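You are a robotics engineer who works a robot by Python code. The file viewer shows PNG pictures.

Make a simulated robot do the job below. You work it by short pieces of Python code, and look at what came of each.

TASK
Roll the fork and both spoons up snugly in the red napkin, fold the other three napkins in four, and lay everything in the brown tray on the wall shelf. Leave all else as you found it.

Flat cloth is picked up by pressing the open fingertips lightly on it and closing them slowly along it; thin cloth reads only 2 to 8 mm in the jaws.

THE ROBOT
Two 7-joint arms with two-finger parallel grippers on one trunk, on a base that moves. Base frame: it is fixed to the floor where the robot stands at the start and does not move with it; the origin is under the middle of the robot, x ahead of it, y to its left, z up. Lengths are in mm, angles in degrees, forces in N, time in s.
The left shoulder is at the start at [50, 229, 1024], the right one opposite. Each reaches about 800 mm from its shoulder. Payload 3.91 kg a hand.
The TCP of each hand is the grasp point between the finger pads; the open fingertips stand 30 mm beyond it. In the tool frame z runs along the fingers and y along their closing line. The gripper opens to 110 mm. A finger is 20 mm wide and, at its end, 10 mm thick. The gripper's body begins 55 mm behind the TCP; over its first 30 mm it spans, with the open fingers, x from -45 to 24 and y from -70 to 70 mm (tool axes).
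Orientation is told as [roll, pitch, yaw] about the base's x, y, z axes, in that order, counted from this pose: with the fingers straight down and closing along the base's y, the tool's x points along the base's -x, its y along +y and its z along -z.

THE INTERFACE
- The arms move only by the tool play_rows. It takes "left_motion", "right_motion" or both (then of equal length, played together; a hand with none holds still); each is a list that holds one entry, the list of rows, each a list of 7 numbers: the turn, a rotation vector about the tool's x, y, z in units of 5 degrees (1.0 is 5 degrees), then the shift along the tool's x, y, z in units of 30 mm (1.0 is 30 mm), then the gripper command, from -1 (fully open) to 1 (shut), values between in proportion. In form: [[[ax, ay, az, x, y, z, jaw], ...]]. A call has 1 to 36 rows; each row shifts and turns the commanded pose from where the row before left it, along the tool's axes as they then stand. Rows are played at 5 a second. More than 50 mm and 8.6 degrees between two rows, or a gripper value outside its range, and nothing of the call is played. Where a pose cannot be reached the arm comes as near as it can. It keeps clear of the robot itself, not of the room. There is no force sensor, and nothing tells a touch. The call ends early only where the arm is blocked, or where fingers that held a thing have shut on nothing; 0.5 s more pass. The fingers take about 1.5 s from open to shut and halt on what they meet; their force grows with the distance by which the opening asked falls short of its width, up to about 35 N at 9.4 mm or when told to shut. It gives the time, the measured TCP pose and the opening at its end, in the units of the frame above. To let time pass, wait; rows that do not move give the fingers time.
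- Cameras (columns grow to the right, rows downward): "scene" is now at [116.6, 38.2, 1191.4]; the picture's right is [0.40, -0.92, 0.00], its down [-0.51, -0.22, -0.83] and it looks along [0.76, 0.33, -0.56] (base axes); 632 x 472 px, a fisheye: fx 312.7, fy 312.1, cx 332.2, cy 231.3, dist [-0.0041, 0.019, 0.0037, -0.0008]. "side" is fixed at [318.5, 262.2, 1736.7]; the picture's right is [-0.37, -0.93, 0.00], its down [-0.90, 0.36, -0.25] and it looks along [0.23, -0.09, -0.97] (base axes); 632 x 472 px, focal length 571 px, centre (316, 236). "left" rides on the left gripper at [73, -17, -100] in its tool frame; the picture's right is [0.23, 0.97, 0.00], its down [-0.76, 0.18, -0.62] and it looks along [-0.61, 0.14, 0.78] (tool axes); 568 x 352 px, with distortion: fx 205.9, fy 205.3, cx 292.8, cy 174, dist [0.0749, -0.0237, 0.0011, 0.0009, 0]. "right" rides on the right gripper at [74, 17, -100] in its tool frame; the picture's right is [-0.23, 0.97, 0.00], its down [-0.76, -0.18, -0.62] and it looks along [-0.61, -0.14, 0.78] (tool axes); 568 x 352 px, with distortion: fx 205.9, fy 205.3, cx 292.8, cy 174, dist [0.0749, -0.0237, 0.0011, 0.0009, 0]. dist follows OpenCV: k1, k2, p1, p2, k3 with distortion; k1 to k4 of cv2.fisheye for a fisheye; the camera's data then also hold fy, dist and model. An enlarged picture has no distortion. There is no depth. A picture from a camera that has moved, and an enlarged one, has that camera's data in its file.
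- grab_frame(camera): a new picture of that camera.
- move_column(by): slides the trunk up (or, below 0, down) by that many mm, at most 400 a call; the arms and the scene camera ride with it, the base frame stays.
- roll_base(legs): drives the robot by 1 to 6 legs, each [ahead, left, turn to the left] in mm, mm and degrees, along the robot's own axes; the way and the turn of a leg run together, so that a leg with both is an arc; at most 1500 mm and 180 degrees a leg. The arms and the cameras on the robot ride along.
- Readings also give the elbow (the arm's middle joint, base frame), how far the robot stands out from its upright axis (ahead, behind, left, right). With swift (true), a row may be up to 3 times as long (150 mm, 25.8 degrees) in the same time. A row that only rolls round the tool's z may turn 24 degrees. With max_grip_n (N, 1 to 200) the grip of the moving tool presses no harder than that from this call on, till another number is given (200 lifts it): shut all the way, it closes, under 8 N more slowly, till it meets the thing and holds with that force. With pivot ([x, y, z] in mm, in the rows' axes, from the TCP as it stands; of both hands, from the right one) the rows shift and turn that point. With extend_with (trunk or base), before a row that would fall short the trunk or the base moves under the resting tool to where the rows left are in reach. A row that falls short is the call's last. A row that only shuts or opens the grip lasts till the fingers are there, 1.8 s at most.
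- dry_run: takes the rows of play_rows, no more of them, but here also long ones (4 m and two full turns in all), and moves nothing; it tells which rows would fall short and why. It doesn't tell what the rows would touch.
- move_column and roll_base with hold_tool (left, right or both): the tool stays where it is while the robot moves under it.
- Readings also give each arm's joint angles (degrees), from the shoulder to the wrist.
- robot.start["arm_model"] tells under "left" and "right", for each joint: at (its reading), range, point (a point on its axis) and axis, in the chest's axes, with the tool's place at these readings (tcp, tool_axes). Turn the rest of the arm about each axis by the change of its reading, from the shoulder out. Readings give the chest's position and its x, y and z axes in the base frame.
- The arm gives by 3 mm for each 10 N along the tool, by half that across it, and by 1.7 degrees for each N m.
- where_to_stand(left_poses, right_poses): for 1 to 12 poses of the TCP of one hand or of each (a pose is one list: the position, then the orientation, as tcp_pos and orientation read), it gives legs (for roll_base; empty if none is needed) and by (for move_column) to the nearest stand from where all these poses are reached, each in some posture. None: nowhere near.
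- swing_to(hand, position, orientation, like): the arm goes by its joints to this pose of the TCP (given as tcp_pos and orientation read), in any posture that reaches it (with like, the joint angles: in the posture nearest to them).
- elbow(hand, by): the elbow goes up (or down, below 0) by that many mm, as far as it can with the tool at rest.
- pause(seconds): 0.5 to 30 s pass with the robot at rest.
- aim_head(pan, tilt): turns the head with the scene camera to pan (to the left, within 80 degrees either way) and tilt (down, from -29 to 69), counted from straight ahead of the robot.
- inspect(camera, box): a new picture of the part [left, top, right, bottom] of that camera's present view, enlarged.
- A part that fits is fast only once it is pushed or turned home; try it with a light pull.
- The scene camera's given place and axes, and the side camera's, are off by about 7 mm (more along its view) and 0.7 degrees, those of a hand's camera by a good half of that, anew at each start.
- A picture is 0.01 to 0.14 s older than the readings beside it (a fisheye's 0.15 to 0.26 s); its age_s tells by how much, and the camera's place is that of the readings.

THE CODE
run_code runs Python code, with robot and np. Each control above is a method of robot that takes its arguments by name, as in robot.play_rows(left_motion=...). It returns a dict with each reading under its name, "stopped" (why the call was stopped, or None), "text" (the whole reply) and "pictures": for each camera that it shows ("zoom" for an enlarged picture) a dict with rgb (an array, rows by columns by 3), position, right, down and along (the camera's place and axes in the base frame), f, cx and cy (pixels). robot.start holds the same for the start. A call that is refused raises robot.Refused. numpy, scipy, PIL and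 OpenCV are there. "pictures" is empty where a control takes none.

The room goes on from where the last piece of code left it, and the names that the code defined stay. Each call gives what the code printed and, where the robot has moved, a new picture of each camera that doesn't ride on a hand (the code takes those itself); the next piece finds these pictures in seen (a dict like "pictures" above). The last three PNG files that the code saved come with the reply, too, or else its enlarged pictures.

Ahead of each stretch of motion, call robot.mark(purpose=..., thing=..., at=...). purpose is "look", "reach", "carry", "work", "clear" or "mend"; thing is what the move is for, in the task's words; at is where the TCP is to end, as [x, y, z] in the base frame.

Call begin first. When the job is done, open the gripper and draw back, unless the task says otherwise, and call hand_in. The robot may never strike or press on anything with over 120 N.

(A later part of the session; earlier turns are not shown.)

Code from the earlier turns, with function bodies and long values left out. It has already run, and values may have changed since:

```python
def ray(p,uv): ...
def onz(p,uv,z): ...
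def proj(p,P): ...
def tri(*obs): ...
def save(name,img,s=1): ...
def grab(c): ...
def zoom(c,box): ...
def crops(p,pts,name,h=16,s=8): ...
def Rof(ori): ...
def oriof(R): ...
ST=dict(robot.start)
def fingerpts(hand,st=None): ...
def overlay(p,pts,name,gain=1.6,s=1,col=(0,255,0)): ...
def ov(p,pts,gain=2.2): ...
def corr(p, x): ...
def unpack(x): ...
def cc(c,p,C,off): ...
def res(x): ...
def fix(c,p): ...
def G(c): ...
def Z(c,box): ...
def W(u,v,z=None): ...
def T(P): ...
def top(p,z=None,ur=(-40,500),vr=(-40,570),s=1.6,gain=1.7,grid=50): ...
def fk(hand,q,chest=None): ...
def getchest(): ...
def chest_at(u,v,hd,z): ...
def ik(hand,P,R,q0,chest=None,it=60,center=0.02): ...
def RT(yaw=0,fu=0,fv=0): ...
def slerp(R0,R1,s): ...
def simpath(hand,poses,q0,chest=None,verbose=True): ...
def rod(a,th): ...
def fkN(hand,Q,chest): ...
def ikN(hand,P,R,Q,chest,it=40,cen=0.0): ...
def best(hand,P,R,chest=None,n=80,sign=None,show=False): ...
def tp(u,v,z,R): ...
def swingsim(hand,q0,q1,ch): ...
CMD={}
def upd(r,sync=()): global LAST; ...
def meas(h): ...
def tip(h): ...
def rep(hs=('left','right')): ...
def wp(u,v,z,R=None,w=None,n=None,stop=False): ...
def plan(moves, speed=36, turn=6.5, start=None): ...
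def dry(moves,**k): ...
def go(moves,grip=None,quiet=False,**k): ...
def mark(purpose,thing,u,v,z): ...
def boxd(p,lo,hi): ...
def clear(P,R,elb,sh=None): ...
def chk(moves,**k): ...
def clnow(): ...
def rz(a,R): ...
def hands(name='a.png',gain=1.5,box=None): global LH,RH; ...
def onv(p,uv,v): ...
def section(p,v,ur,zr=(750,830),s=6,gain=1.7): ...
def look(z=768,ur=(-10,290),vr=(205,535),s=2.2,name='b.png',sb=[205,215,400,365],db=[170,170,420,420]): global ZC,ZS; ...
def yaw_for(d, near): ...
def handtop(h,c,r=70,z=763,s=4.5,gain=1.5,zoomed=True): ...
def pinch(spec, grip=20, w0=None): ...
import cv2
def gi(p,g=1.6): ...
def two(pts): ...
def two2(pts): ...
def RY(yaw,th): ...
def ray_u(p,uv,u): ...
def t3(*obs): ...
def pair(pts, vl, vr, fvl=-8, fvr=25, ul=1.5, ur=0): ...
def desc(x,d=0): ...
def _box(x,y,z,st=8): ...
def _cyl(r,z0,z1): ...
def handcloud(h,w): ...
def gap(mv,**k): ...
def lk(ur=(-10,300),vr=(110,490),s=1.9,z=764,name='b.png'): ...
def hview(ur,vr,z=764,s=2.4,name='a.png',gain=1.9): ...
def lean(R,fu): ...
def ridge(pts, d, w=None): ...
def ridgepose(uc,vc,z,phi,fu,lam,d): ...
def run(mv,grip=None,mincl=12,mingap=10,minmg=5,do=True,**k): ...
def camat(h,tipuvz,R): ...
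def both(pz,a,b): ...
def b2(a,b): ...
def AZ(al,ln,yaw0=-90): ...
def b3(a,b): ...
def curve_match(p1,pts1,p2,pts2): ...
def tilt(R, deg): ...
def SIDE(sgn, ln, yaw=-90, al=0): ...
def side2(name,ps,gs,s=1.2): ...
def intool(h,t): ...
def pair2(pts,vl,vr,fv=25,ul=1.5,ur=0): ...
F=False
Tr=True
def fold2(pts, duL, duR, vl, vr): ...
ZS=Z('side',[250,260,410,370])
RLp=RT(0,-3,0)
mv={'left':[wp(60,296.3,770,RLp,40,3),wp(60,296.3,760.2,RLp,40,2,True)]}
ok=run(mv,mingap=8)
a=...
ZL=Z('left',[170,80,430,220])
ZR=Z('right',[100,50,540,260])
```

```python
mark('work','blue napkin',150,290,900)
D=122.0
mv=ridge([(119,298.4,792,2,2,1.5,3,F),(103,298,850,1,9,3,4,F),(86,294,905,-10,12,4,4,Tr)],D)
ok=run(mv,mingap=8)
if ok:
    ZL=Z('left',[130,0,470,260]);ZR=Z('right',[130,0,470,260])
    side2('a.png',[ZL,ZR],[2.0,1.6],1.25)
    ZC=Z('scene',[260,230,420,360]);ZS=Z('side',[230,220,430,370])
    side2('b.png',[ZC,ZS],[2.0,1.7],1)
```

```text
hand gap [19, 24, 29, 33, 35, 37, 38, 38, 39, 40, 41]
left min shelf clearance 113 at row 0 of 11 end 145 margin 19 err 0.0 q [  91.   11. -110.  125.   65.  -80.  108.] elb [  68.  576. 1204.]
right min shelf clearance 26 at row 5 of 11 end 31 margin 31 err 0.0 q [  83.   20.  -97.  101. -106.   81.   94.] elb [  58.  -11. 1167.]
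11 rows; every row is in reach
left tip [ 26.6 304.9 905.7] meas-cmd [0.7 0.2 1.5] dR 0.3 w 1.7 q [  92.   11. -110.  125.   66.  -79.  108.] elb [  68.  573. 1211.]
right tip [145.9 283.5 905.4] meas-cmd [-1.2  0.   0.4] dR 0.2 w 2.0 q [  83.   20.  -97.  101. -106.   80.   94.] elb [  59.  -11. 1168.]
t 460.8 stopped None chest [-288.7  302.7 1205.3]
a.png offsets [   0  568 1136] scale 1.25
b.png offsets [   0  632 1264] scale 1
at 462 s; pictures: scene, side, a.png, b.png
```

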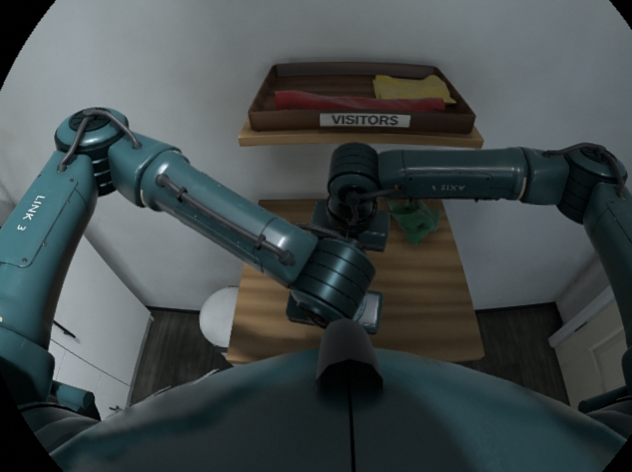

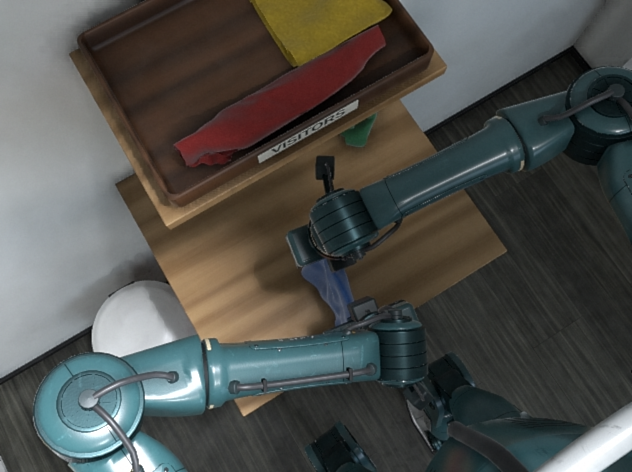

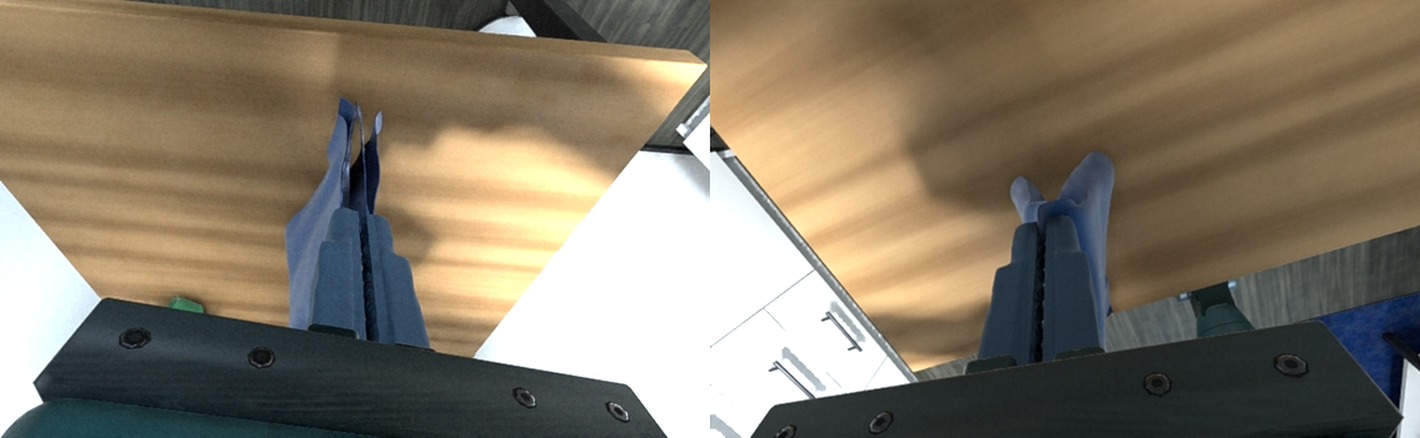

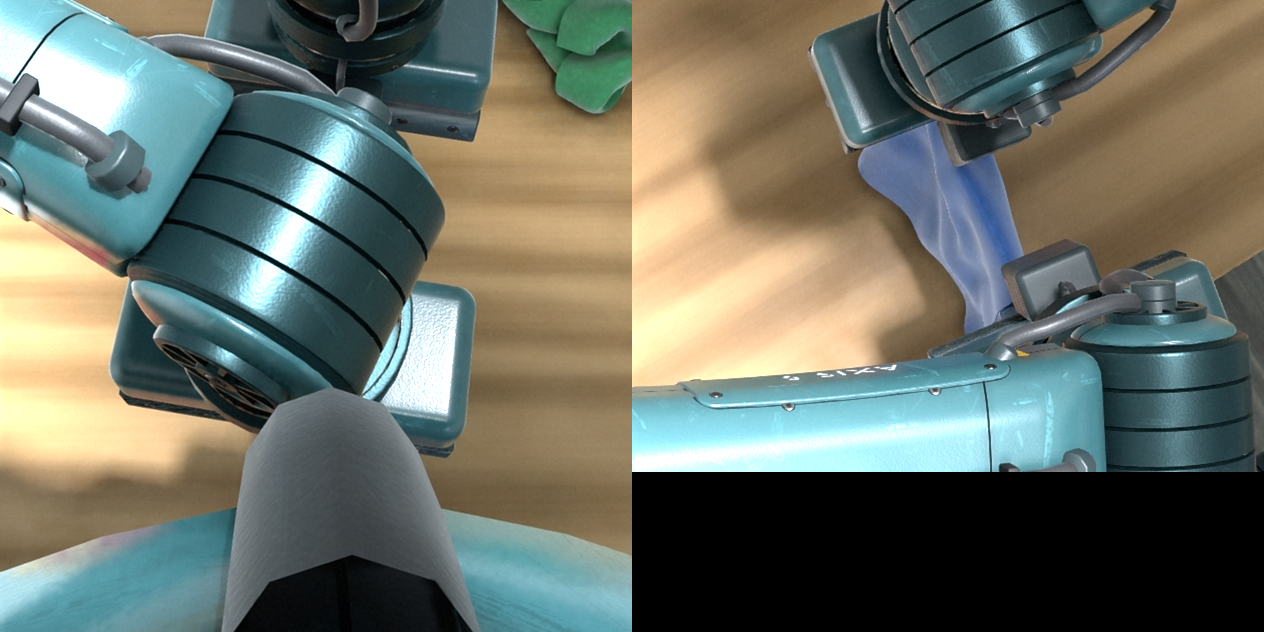

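```python
mark('carry','blue napkin',350,286,1305)
mv=ridge([(72,292,950,-35,15,5,4,F),(62,295,1010,-56,17,5,4,F),(72,310,1150,-74,24,5,4,F),(125,330,1280,-86,38,5,5,F),(255,343,1312,-90,52,5,4,F),(360,347,1296,-90,57,5,4,Tr)],D)
ok=run(mv,mingap=8,do=False)
```

```text
hand gap [40, 41, 43, 44, 44, 44, 44, 45, 45, 45, 45, 45, 45, 45, 45, 45, 44, 44, 44, 44, 44, 44, 44, 44, 44]
left min shelf clearance 123 at row 24 of 25 end 123 margin 6 err 0.0 q [121.  29. -96.  85.  70. -66. -30.] elb [   4.  664. 1347.]
right min shelf clearance 20 at row 1 of 25 end 124 margin 1 err 0.0 q [ 114.   15.  -85.   77. -118.   75.  153.] elb [  41.   13. 1329.]
25 rows; every row is in reach
NOT RUN
at 462 s; pictures: scene, side
```

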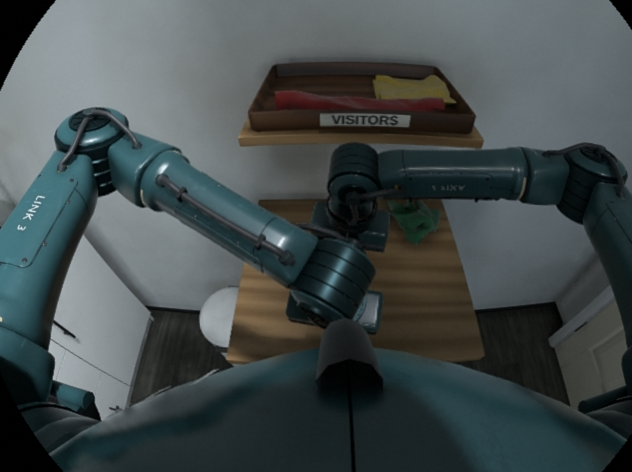

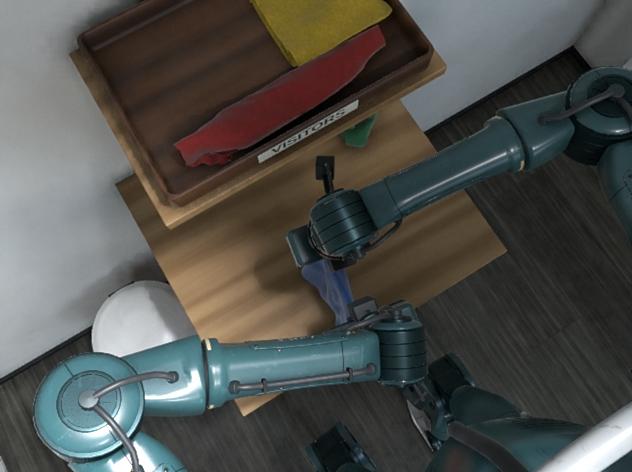

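```python
def jt(moves,step=2,**k):
    pl=plan(moves,**k);ch=getchest()
    for h,(rows,poses) in pl.items():
        Q=np.array([ST[h+'_joint angles']],float);print(h)
        for i,(P,R,w) in enumerate(poses):
            Q,e,m,pts=ikN(h,P,R,Q,ch,it=7,cen=.05)
            if i%step==0 or i==len(poses)-1: print('  ',i,np.round(T(P+30*R[:,2])),np.round(Q[0]),round(m[0]),clear(P,R,pts[0,3]))
jt(mv)
```

```text
left
   0 [ 25. 309. 913.] [  94.   12. -111.  127.   65.  -79.  105.] 17 151
   2 [ 23. 321. 936.] [  99.   14. -110.  132.   67.  -78.   93.] 12 169
   4 [ 22. 332. 962.] [ 104.   17. -109.  135.   70.  -77.   80.] 9 169
   6 [ 26. 341. 991.] [ 109.   21. -107.  137.   75.  -76.   67.] 7 156
   8 [  32.  351. 1037.] [ 115.   25. -102.  138.   83.  -76.   52.] 6 150
   10 [  46.  363. 1114.] [124.  31. -94. 135.  95. -80.  33.] 9 158
   12 [  65.  374. 1180.] [129.  35. -89. 129. 101. -85.  18.] 15 183
   14 [  88.  383. 1239.] [133.  36. -87. 123. 102. -89.   6.] 21 218
   16 [ 121.  391. 1279.] [134.  37. -86. 117.  98. -89.  -6.] 26 230
   18 [ 183.  399. 1301.] [132.  36. -89. 111.  88. -85. -14.] 30 206
   20 [ 255.  404. 1311.] [128.  34. -92. 102.  79. -78. -22.] 37 167
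   22 [ 322.  407. 1303.] [124.  31. -95.  92.  73. -71. -27.] 44 135
   24 [ 360.  408. 1295.] [121.  29. -96.  85.  70. -66. -30.] 49 123
right
   0 [142. 278. 913.] [  84.   21.  -96.  104. -106.   81.   99.] 34 25
   2 [130. 263. 937.] [  85.   26.  -94.  111. -107.   83.  115.] 32 21
   4 [116. 253. 963.] [  86.   29.  -91.  117. -106.   85.  129.] 27 39
   6 [102. 246. 991.] [  88.   31.  -89.  123. -104.   88.  142.] 21 66
   8 [  94.  245. 1038.] [  93.   32.  -84.  126. -100.   91.  154.] 18 81
   10 [  90.  249. 1115.] [101.  30. -77. 125. -92.  97. 164.] 8 115
   12 [  92.  254. 1181.] [110.  28. -73. 122. -88. 100. 169.] 3 163
   14 [ 107.  262. 1240.] [117.  26. -72. 116. -87. 101. 170.] 2 208
   16 [ 130.  269. 1280.] [121.  24. -73. 110. -90. 101. 171.] 1 225
   18 [ 185.  276. 1302.] [ 122.   23.  -77.  104. -100.   96.  167.] 5 205
   20 [ 256.  282. 1312.] [ 120.   21.  -81.   94. -109.   88.  162.] 10 167
   22 [ 323.  285. 1304.] [ 116.   18.  -84.   84. -116.   80.  156.] 16 136
   24 [ 361.  286. 1296.] [ 114.   15.  -85.   77. -118.   75.  153.] 19 124
at 462 s; pictures: none, as the robot has not moved
```

```python
mv=ridge([(73,292,950,-33,15,5,4,F),(72,292,1010,-52,17,5,3,F),(85,305,1150,-66,24,5,4,F),(130,325,1280,-74,38,5,5,F),(255,343,1312,-85,52,5,4,F),(360,347,1296,-90,57,5,4,Tr)],D)
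ok=run(mv,mingap=8)
if ok:
    ZL=Z('left',[130,0,470,260]);ZR=Z('right',[130,0,470,260])
    side2('a.png',[ZL,ZR],[1.8,1.6],1.25)
    ZC=Z('scene',[240,10,420,150]);ZS=Z('side',[60,0,330,200])
    side2('b.png',[ZC,ZS],[1.8,1.5],1)
```

```text
hand gap [40, 41, 42, 44, 44, 44, 44, 45, 45, 45, 44, 44, 44, 44, 44, 44, 44, 44, 45, 45, 44, 44, 44, 44]
left min shelf clearance 123 at row 23 of 24 end 123 margin 8 err 0.0 q [121.  29. -96.  85.  70. -66. -30.] elb [   3.  664. 1347.]
right min shelf clearance 20 at row 1 of 24 end 124 margin 14 err 0.0 q [ 113.   15.  -84.   77. -119.   75.  152.] elb [  42.   14. 1326.]
24 rows; every row is in reach
left tip [ 360.9  407.7 1296.1] meas-cmd [ 0.9 -0.5  0.8] dR 0.4 w 1.7 q [120.  28. -95.  84.  70. -67. -30.] elb [   5.  662. 1346.]
right tip [ 361.3  286.5 1295.8] meas-cmd [ 0.4  0.5 -0.2] dR 0.2 w 2.0 q [ 111.   15.  -81.   76. -121.   77.  151.] elb [  46.   16. 1316.]
t 467.5 stopped None chest [-288.5  303.2 1204.8]
a.png offsets [   0  568 1136] scale 1.25
b.png offsets [   0  632 1264] scale 1
at 468 s; pictures: scene, side, a.png, b.png
```

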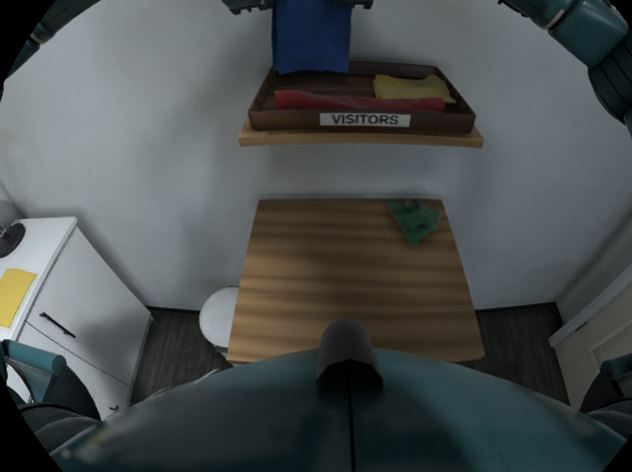

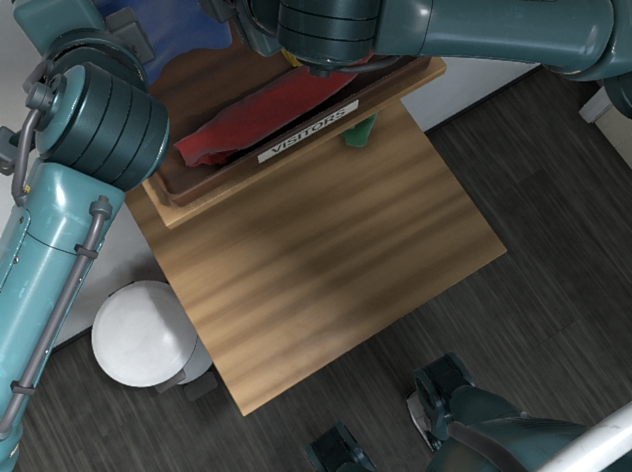

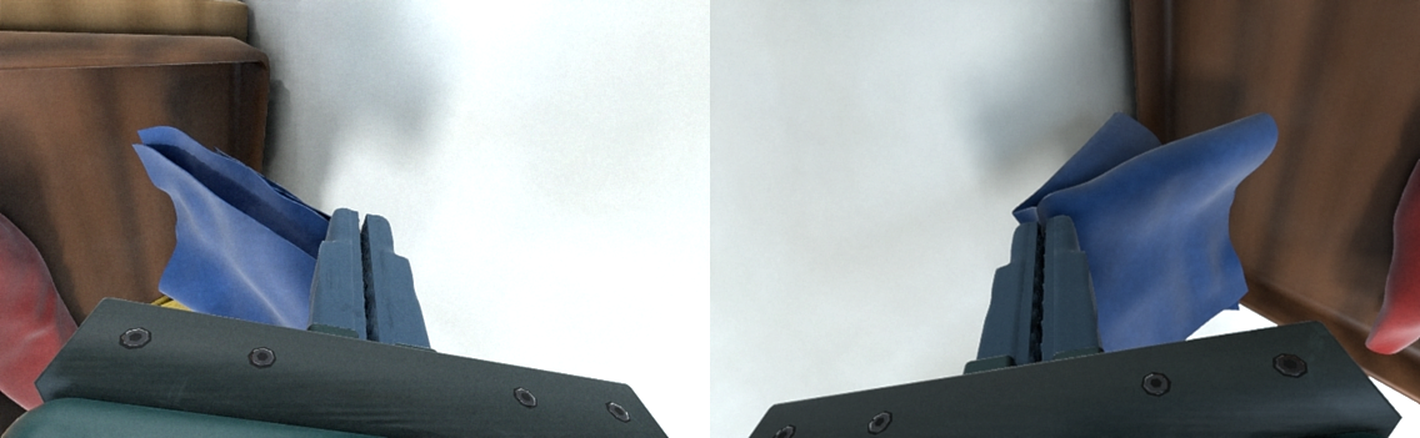

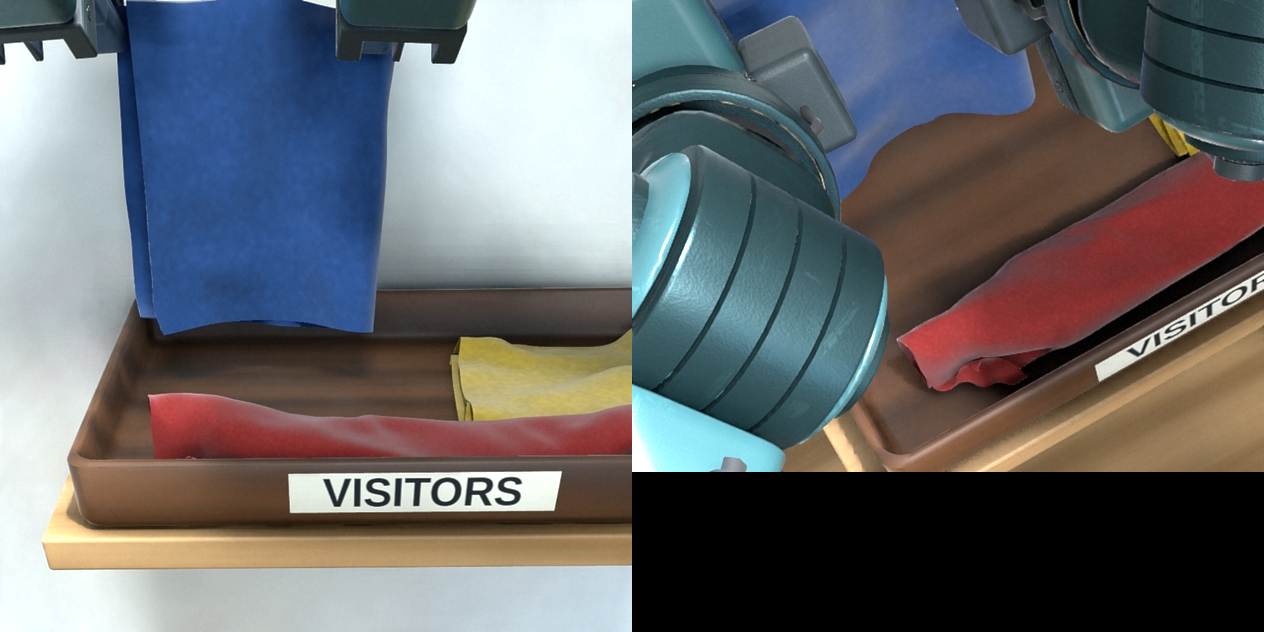

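```python
print('near-left',t3((ZC,(163,334)),(ZL,(133/1.25,145/1.25))))
print('far-left',t3((ZC,(140,318)),(ZL,(138/1.25,131/1.25))))
print('near-right',t3((ZC,(373,332)),(ZR,((1277-710)/1.25,130/1.25)),(ZS,(1033-632,100))))
def onv(p,uv,v):
    a=T(np.array(p['position']));b=T(onz(p,uv,900)).ravel();d=b-a;return np.round(a+d*(v-a[1])/d[1],1)
for v in (262,270,278): print('far-right',onv(ZR,((1118-710)/1.25,113/1.25),v))
print('right edge top',onv(ZR,((1013-710)/1.25,213/1.25),270))
print('near bottom edge')
curve_match(ZS,[(880-632,152),(910-632,128),(945-632,114),(990-632,114),(1020-632,112)],ZC,[(163,334),(200,327),(240,321),(280,320),(320,325),(350,330),(373,332)])
print('back wall floor line',T(onz(ZC,(400,337),1124)).round(),'rim',T(onz(ZC,(400,290),1154)).round())
print('roll back edge',[T(onz(ZS,(x-632,y),1135)).round().ravel().tolist() for x,y in ((898,338),(960,298),(1010,260),(1100,212),(1190,157))])
```

```text
near-left (array([ 342. ,  398.6, 1170.2]), array([2.1, 2.1]))
far-left (array([ 340.5,  409.5, 1179. ]), array([2.2, 2.2]))
near-right (array([ 344. ,  287. , 1167.9]), array([2.3, 0.6, 2.1]))
far-right [ 384.9  262.  1230.2]
far-right [ 402.9  270.  1215. ]
far-right [ 421.   278.  1199.9]
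right edge top [ 365.4  270.  1302.9]
near bottom edge
    [ 356.9  363.8 1169.3] 0.0
    [ 361.2  345.8 1168.6] 0.0
    [ 359.4  328.1 1168.3] 0.1
    [ 347.   310.3 1170.2] 0.1
    [ 340.4  297.8 1170.5] 0.0
back wall floor line [[ 460.  261. 1124.]] rim [[ 455.  263. 1154.]]
roll back edge [[287.0, 401.0, 1135.0], [290.0, 365.0, 1135.0], [295.0, 335.0, 1135.0], [294.0, 285.0, 1135.0], [297.0, 232.0, 1135.0]]
at 468 s; pictures: none, as the robot has not moved
```

```python
ZL2=Z('left',[190,50,290,140]);ZR2=Z('right',[280,40,430,160])
side2('a.png',[ZL2,ZR2],[2.2,2.0],1.25)
print('far-right?',t3((ZL,(217/1.25,148/1.25)),(ZR,((1118-710)/1.25,113/1.25))))
print('near-left (hands)',t3((ZL,(133/1.25,145/1.25)),(ZR,((1238-710)/1.25,310/1.25))))
print('near-right (hands)',t3((ZL,(160/1.25,290/1.25)),(ZR,((1277-710)/1.25,130/1.25))))
print(T(np.array(ZL['position'])).round(),T(np.array(ZR['position'])).round())
```

```text
a.png offsets [   0  568 1136] scale 1.25
far-right? (array([ 495.3,  325.1, 1100.9]), array([28.7, 28.7]))
near-left (hands) (array([ 337.3,  402.4, 1181.9]), array([0.5, 0.5]))
near-right (hands) (array([ 345.2,  288. , 1166.9]), array([1.1, 1.1]))
[ 242.  490. 1348.] [ 248.  201. 1345.]
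at 468 s; pictures: a.png
```

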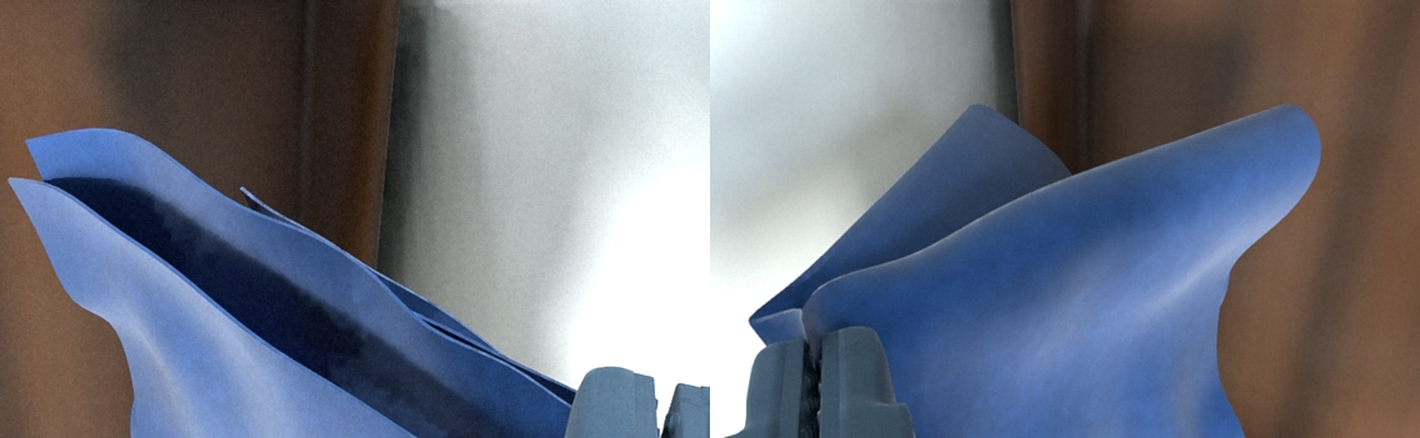

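```python
mark('carry','blue napkin',446,286,1258)
mv=ridge([(372,347,1264,-90,59,5,3,F),(398,347,1257,-90,61,5,2,F),(446,347,1258,-90,63,5,4,Tr)],D)
ok=run(mv,mingap=8)
if ok:
    ZL=Z('left',[130,0,470,260]);ZR=Z('right',[130,0,470,260])
    side2('a.png',[ZL,ZR],[1.8,1.6],1.25)
    ZC=Z('scene',[250,10,390,130]);ZS=Z('side',[60,0,330,200])
    side2('b.png',[ZC,ZS],[1.8,1.5],1)
```

```text
hand gap [44, 44, 44, 44, 44, 44, 44, 44, 44]
left min shelf clearance 74 at row 6 of 9 end 74 margin 45 err 0.0 q [112.  22. -98.  70.  61. -53. -32.] elb [  35.  632. 1311.]
right min shelf clearance 74 at row 7 of 9 end 74 margin 17 err 0.0 q [ 104.    9.  -84.   60. -130.   62.  147.] elb [  62.   46. 1282.]
9 rows; every row is in reach
left tip [ 446.7  408.6 1258.2] meas-cmd [0.7 0.4 0.9] dR 0.4 w 1.7 q [112.  22. -98.  69.  61. -53. -32.] elb [  35.  630. 1312.]
right tip [ 446.8  286.2 1257.3] meas-cmd [-0.2  0.2 -0.6] dR 0.2 w 2.0 q [ 104.    9.  -84.   60. -130.   62.  147.] elb [  62.   46. 1282.]
t 470.4 stopped None chest [-288.7  303.1 1205.8]
a.png offsets [   0  568 1136] scale 1.25
b.png offsets [   0  632 1264] scale 1
at 471 s; pictures: scene, side, a.png, b.png
```

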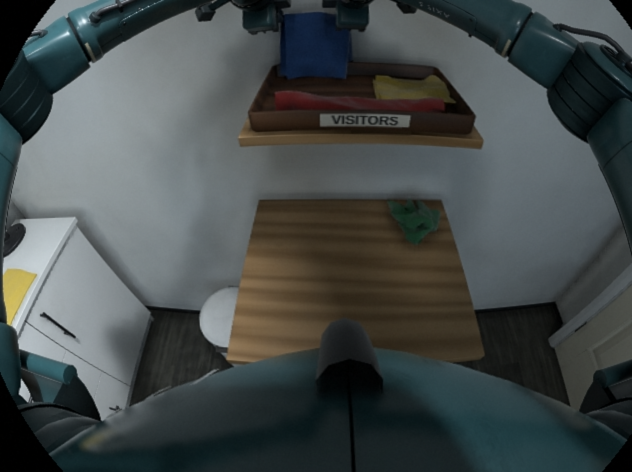

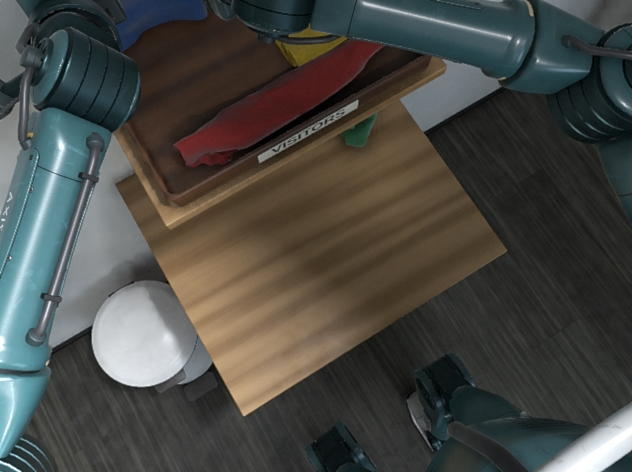

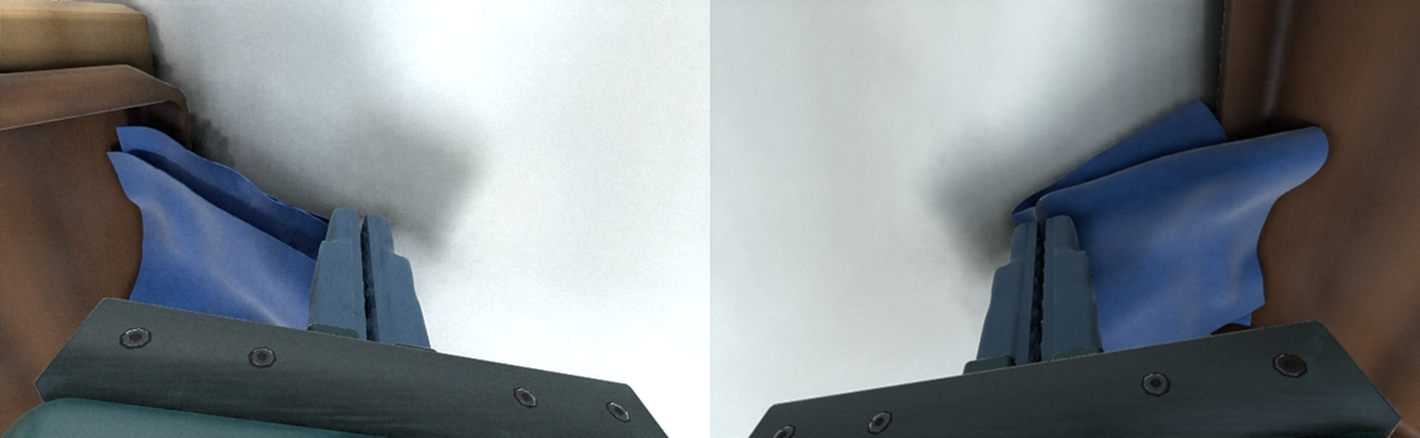

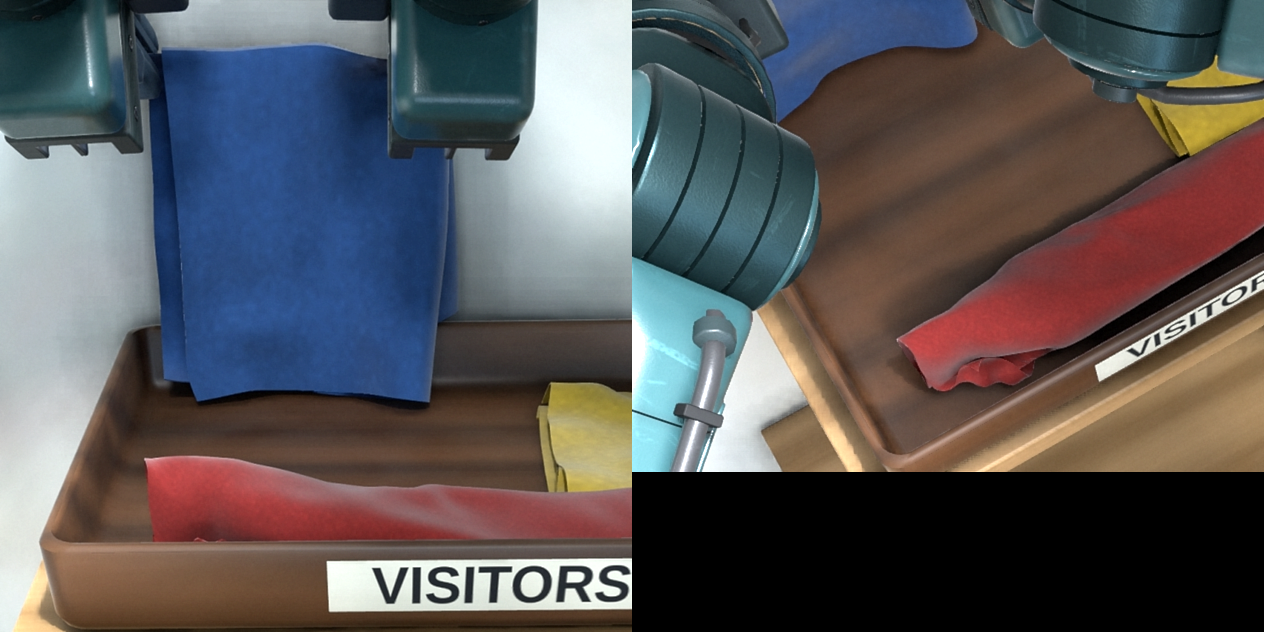

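```python
ZR2=Z('right',[330,40,450,140]);ZL2=Z('left',[180,50,280,140])
side2('a.png',[ZL2,ZR2],[2.6,2.4],1.25)
ZC2=Z('scene',[325,40,365,85]);save('b.png',gi(ZC2,2.0))
print('far right corner',t3((ZC,(457,315)),(ZR,((1200-710)/1.25,100/1.25))))
print('near-left',t3((ZC,(198,401)),(ZL,(107/1.25,152/1.25)),(ZR,((1264-710)/1.25,304/1.25))))
print('near-left2',t3((ZC,(165,379)),(ZL,(116/1.25,127/1.25)),(ZR,((1251-710)/1.25,326/1.25))))
print('near-right',t3((ZC,(430,402)),(ZR,((1328-710)/1.25,143/1.25)),(ZS,(976-632,35))))
```

```text
a.png offsets [   0  568 1136] scale 1.25
far right corner (array([ 469.3,  269.8, 1152. ]), array([0.4, 0.4]))
near-left (array([ 427.1,  398.3, 1129.7]), array([2.2, 2.6, 0.6]))
near-left2 (array([ 427. ,  413.5, 1139.6]), array([1.8, 2.7, 1.4]))
near-right (array([ 416.7,  286.4, 1130.3]), array([1.7, 0.2, 1.5]))
at 471 s; pictures: a.png, b.png
```

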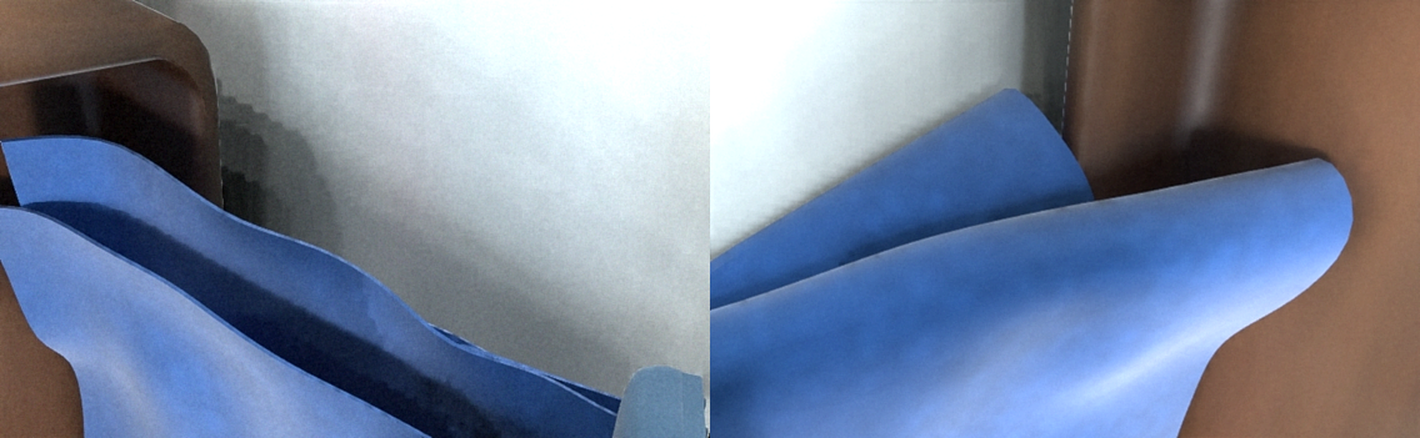

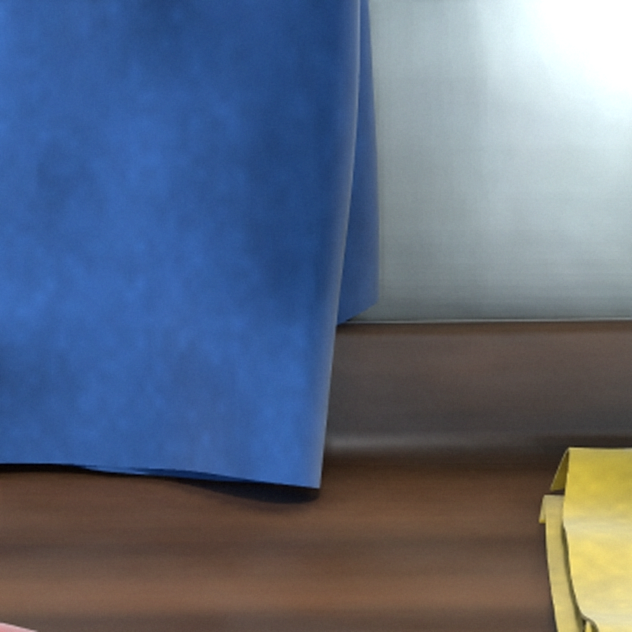

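```python
mark('carry','blue napkin',322,286,1153)
mv=ridge([(432,347,1247,-90,62,5,2,F),(398,347,1219,-90,55,5,3,F),(358,347,1183,-90,46,5,3,F),(322,347,1153,-90,38,5,3,Tr)],D)
ok=run(mv,mingap=8,mincl=5)
if ok:
    ZL=Z('left',[130,0,470,260]);ZR=Z('right',[130,0,470,260])
    side2('a.png',[ZL,ZR],[1.8,1.6],1.25)
    ZC=Z('scene',[250,10,390,130]);ZS=Z('side',[60,0,330,200])
    side2('b.png',[ZC,ZS],[1.8,1.5],1)
```

```text
hand gap [44, 44, 44, 44, 44, 44, 44, 44, 44, 44, 44]
left min shelf clearance 17 at row 10 of 11 end 17 margin 45 err 0.0 q [111.  31. -97.  91.  77. -70. -27.] elb [  19.  675. 1302.]
right min shelf clearance 18 at row 10 of 11 end 18 margin 17 err 0.0 q [  99.   17.  -81.   83. -115.   82.  155.] elb [  60.    3. 1259.]
11 rows; every row is in reach
left tip [ 321.7  408.6 1154. ] meas-cmd [-0.2  0.4  1.7] dR 0.4 w 1.7 q [112.  31. -98.  91.  78. -70. -27.] elb [  18.  673. 1306.]
right tip [ 321.6  286.1 1153. ] meas-cmd [-1.3  0.   0. ] dR 0.3 w 2.0 q [ 100.   17.  -82.   83. -114.   82.  155.] elb [  59.    2. 1262.]
t 473.4 stopped None chest [-288.7  303.  1205.1]
a.png offsets [   0  568 1136] scale 1.25
b.png offsets [   0  632 1264] scale 1
at 473 s; pictures: scene, side, a.png, b.png
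```

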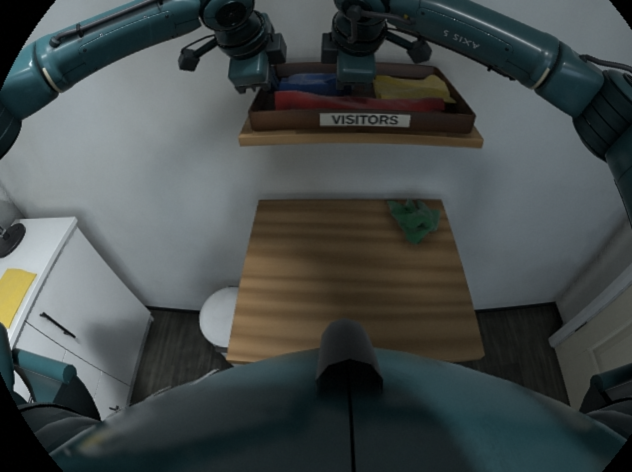

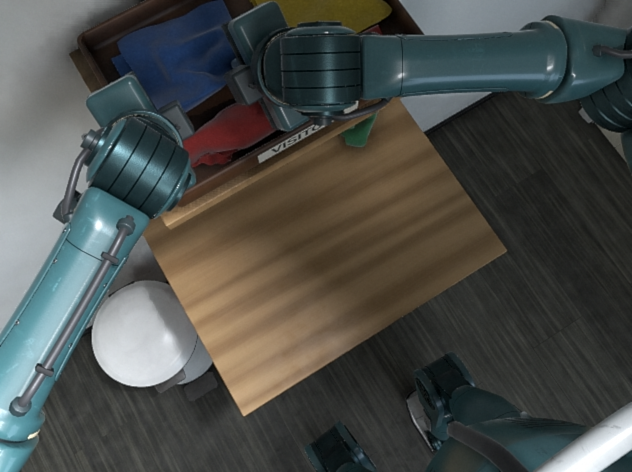

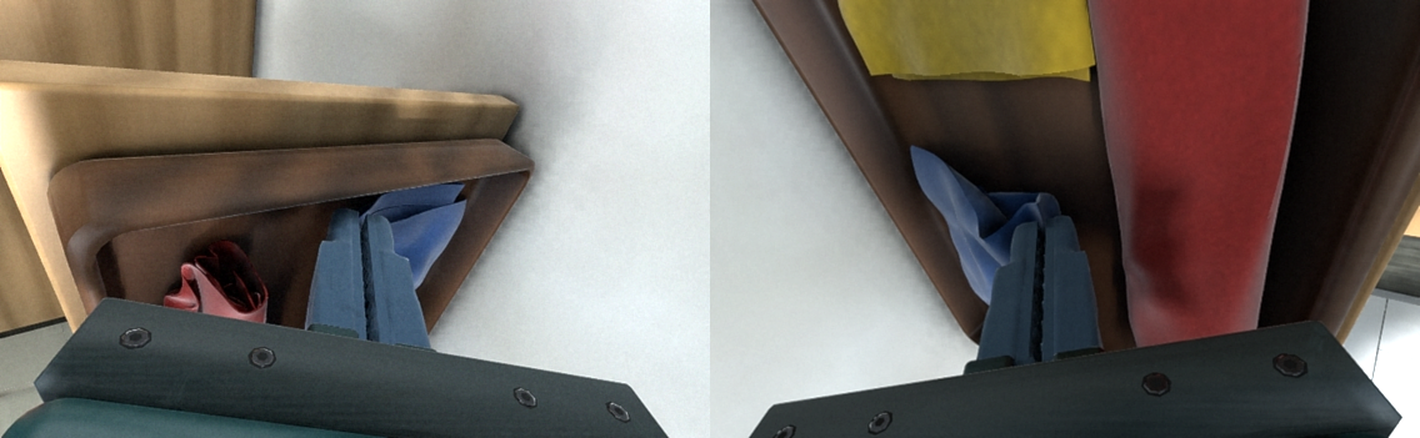

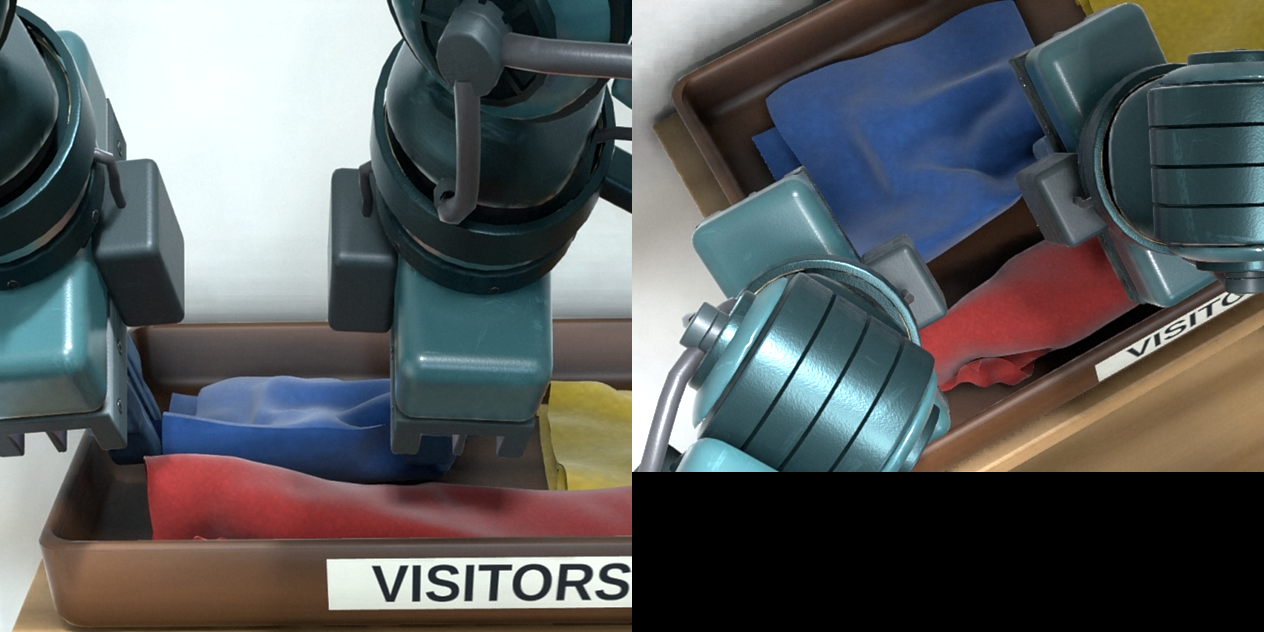

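```python
mark('carry','blue napkin',307,286,1143)
mv=ridge([(307,347,1143,-90,24,5,3,Tr)],D)
ok=run(mv,mingap=8,mincl=3)
def tray(name='b.png',z=1132):
    global ZS,ZC
    ZS=Z('side',[70,0,450,230]);ZC=Z('scene',[240,30,490,160])
    a=top(ZS,z=z,ur=(215,470),vr=(80,445),s=2.4,gain=1.6,grid=20)
    c=gi(ZC,1.7)
    save(name,a);return c
if ok:
    ZL=Z('left',[130,0,470,260]);ZR=Z('right',[130,0,470,260])
    side2('a.png',[ZL,ZR],[1.8,1.6],1.25)
    ZC=Z('scene',[250,10,390,130]);ZS=Z('side',[60,0,330,200])
    side2('b.png',[ZC,ZS],[1.8,1.5],1)
    save('c.png',top(ZS,z=1132,ur=(260,470),vr=(220,445),s=3.5,gain=1.6,grid=20))
```

```text
hand gap [44, 44, 44]
left min shelf clearance 23 at row 0 of 3 end 31 margin 37 err 0.0 q [111.  27. -97.  81.  92. -78. -36.] elb [  27.  657. 1305.]
right min shelf clearance 23 at row 0 of 3 end 32 margin 19 err 0.0 q [ 101.   13.  -80.   73. -102.   88.  148.] elb [  63.   22. 1264.]
3 rows; every row is in reach
left tip [ 306.5  408.4 1144.5] meas-cmd [-0.4  0.3  2.2] dR 0.2 w 1.7 q [111.  27. -96.  81.  91. -79. -36.] elb [  28.  656. 1304.]
right tip [ 306.9  286.8 1144. ] meas-cmd [-1.   0.7  1. ] dR 0.4 w 2.0 q [ 100.   13.  -80.   73. -102.   89.  148.] elb [  63.   23. 1264.]
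t 474.5 stopped None chest [-288.8  303.  1205.1]
a.png offsets [   0  568 1136] scale 1.25
b.png offsets [   0  632 1264] scale 1
at 474 s; pictures: scene, side, a.png, b.png, c.png
```

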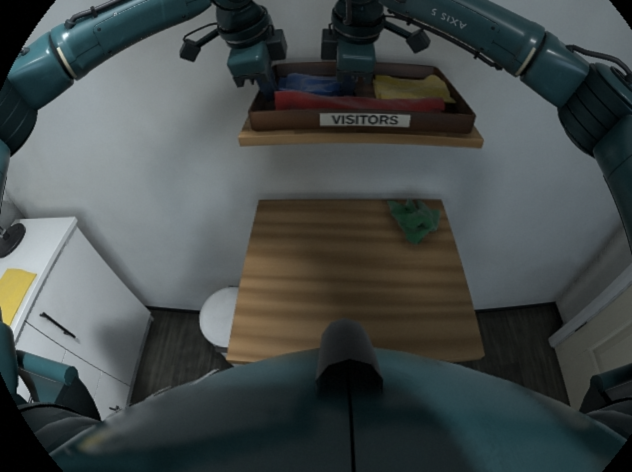

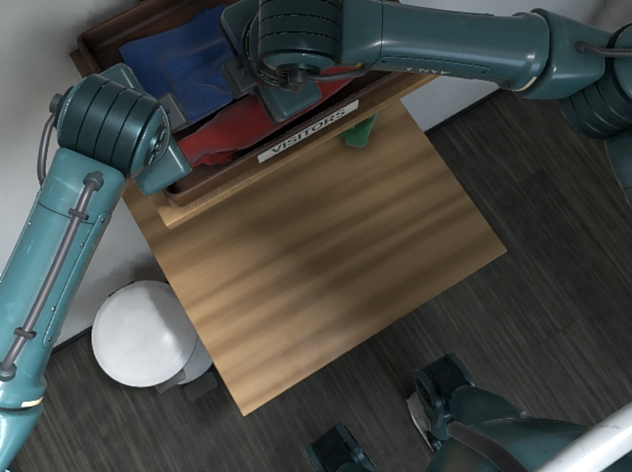

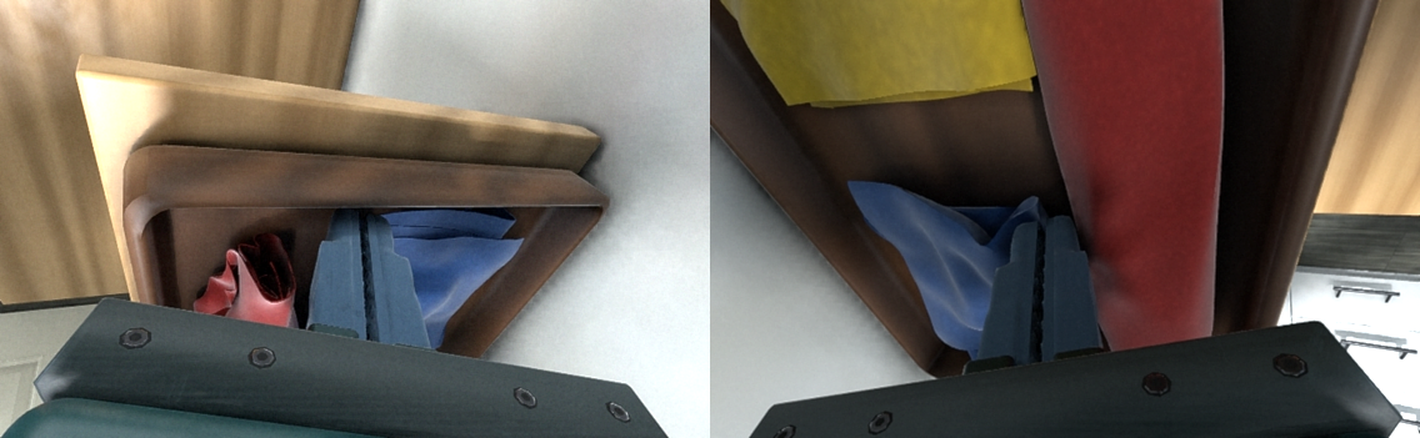

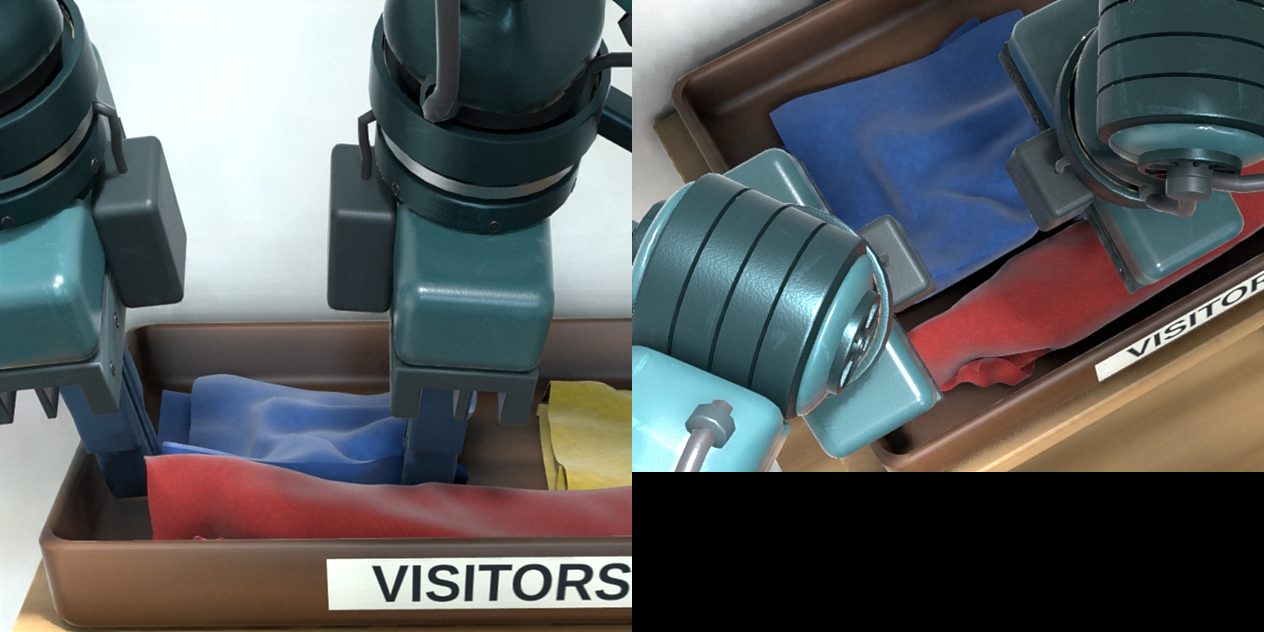

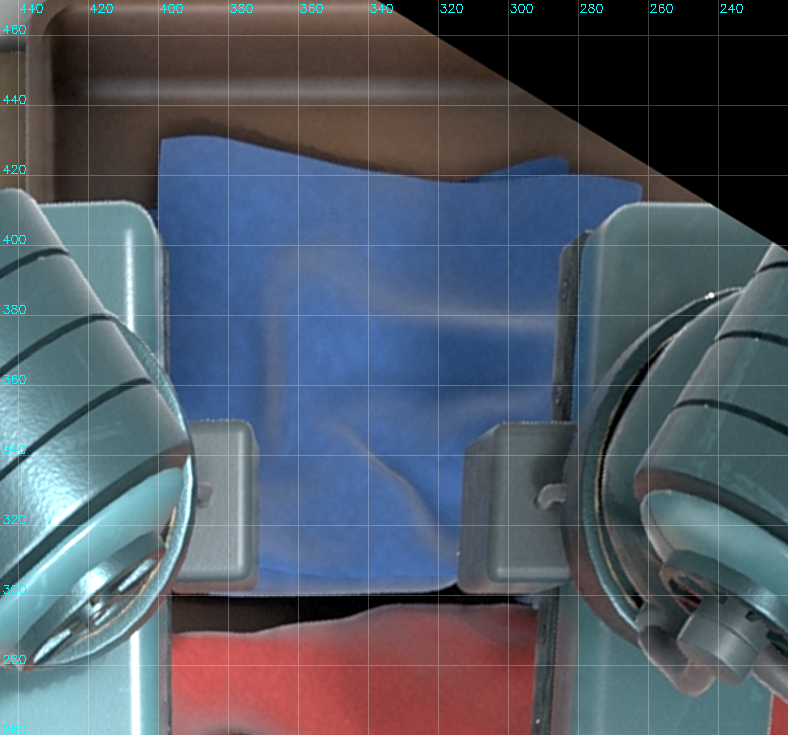

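```python
mark('clear','blue napkin',300,250,1215)
RL=CMD['left'][1];RR=CMD['right'][1]
mv={'left':[wp(310,408.3,1143,RL,13,2,True),wp(304,414,1166,RL,16,2),wp(280,450,1215,lean(RY(-90,-14),28),20,3,True)],
    'right':[wp(312,286,1143.5,RR,13,2,True),wp(306,280,1166,RR,16,2),wp(285,232,1215,lean(RY(-270,-14),28),20,3,True)]}
ok=run(mv,mingap=8,mincl=3)
if ok:
    ZL=Z('left',[130,0,470,260]);ZR=Z('right',[130,0,470,260])
    side2('a.png',[ZL,ZR],[1.8,1.6],1.25)
    ZC=Z('scene',[260,40,380,130]);ZS=Z('side',[60,0,330,200])
    side2('b.png',[ZC,ZS],[1.8,1.5],1)
    save('c.png',top(ZS,z=1132,ur=(260,470),vr=(220,445),s=3.5,gain=1.6,grid=20))
```

```text
hand gap [44, 44, 48, 56, 90, 143, 170]
left min shelf clearance 31 at row 0 of 7 end 106 margin 35 err 0.0 q [115.  40. -89.  89.  97. -78. -42.] elb [ -12.  715. 1311.]
right min shelf clearance 32 at row 0 of 7 end 99 margin 24 err 0.0 q [104.  27. -73.  84. -96.  88. 145.] elb [  37.  -51. 1277.]
7 rows; every row is in reach
left tip [ 279.7  449.6 1217.6] meas-cmd [-0.3 -0.5  2.6] dR 0.3 w 20.6 q [115.  39. -90.  88.  97. -78. -42.] elb [ -13.  714. 1314.]
right tip [ 284.   232.2 1215.6] meas-cmd [-0.9  0.2  0.7] dR 0.4 w 20.0 q [104.  27. -73.  84. -96.  88. 144.] elb [  37.  -51. 1278.]
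t 476.5 stopped None chest [-288.6  302.9 1205.5]
a.png offsets [   0  568 1136] scale 1.25
b.png offsets [   0  632 1264] scale 1
at 477 s; pictures: scene, side, a.png, b.png, c.png
```

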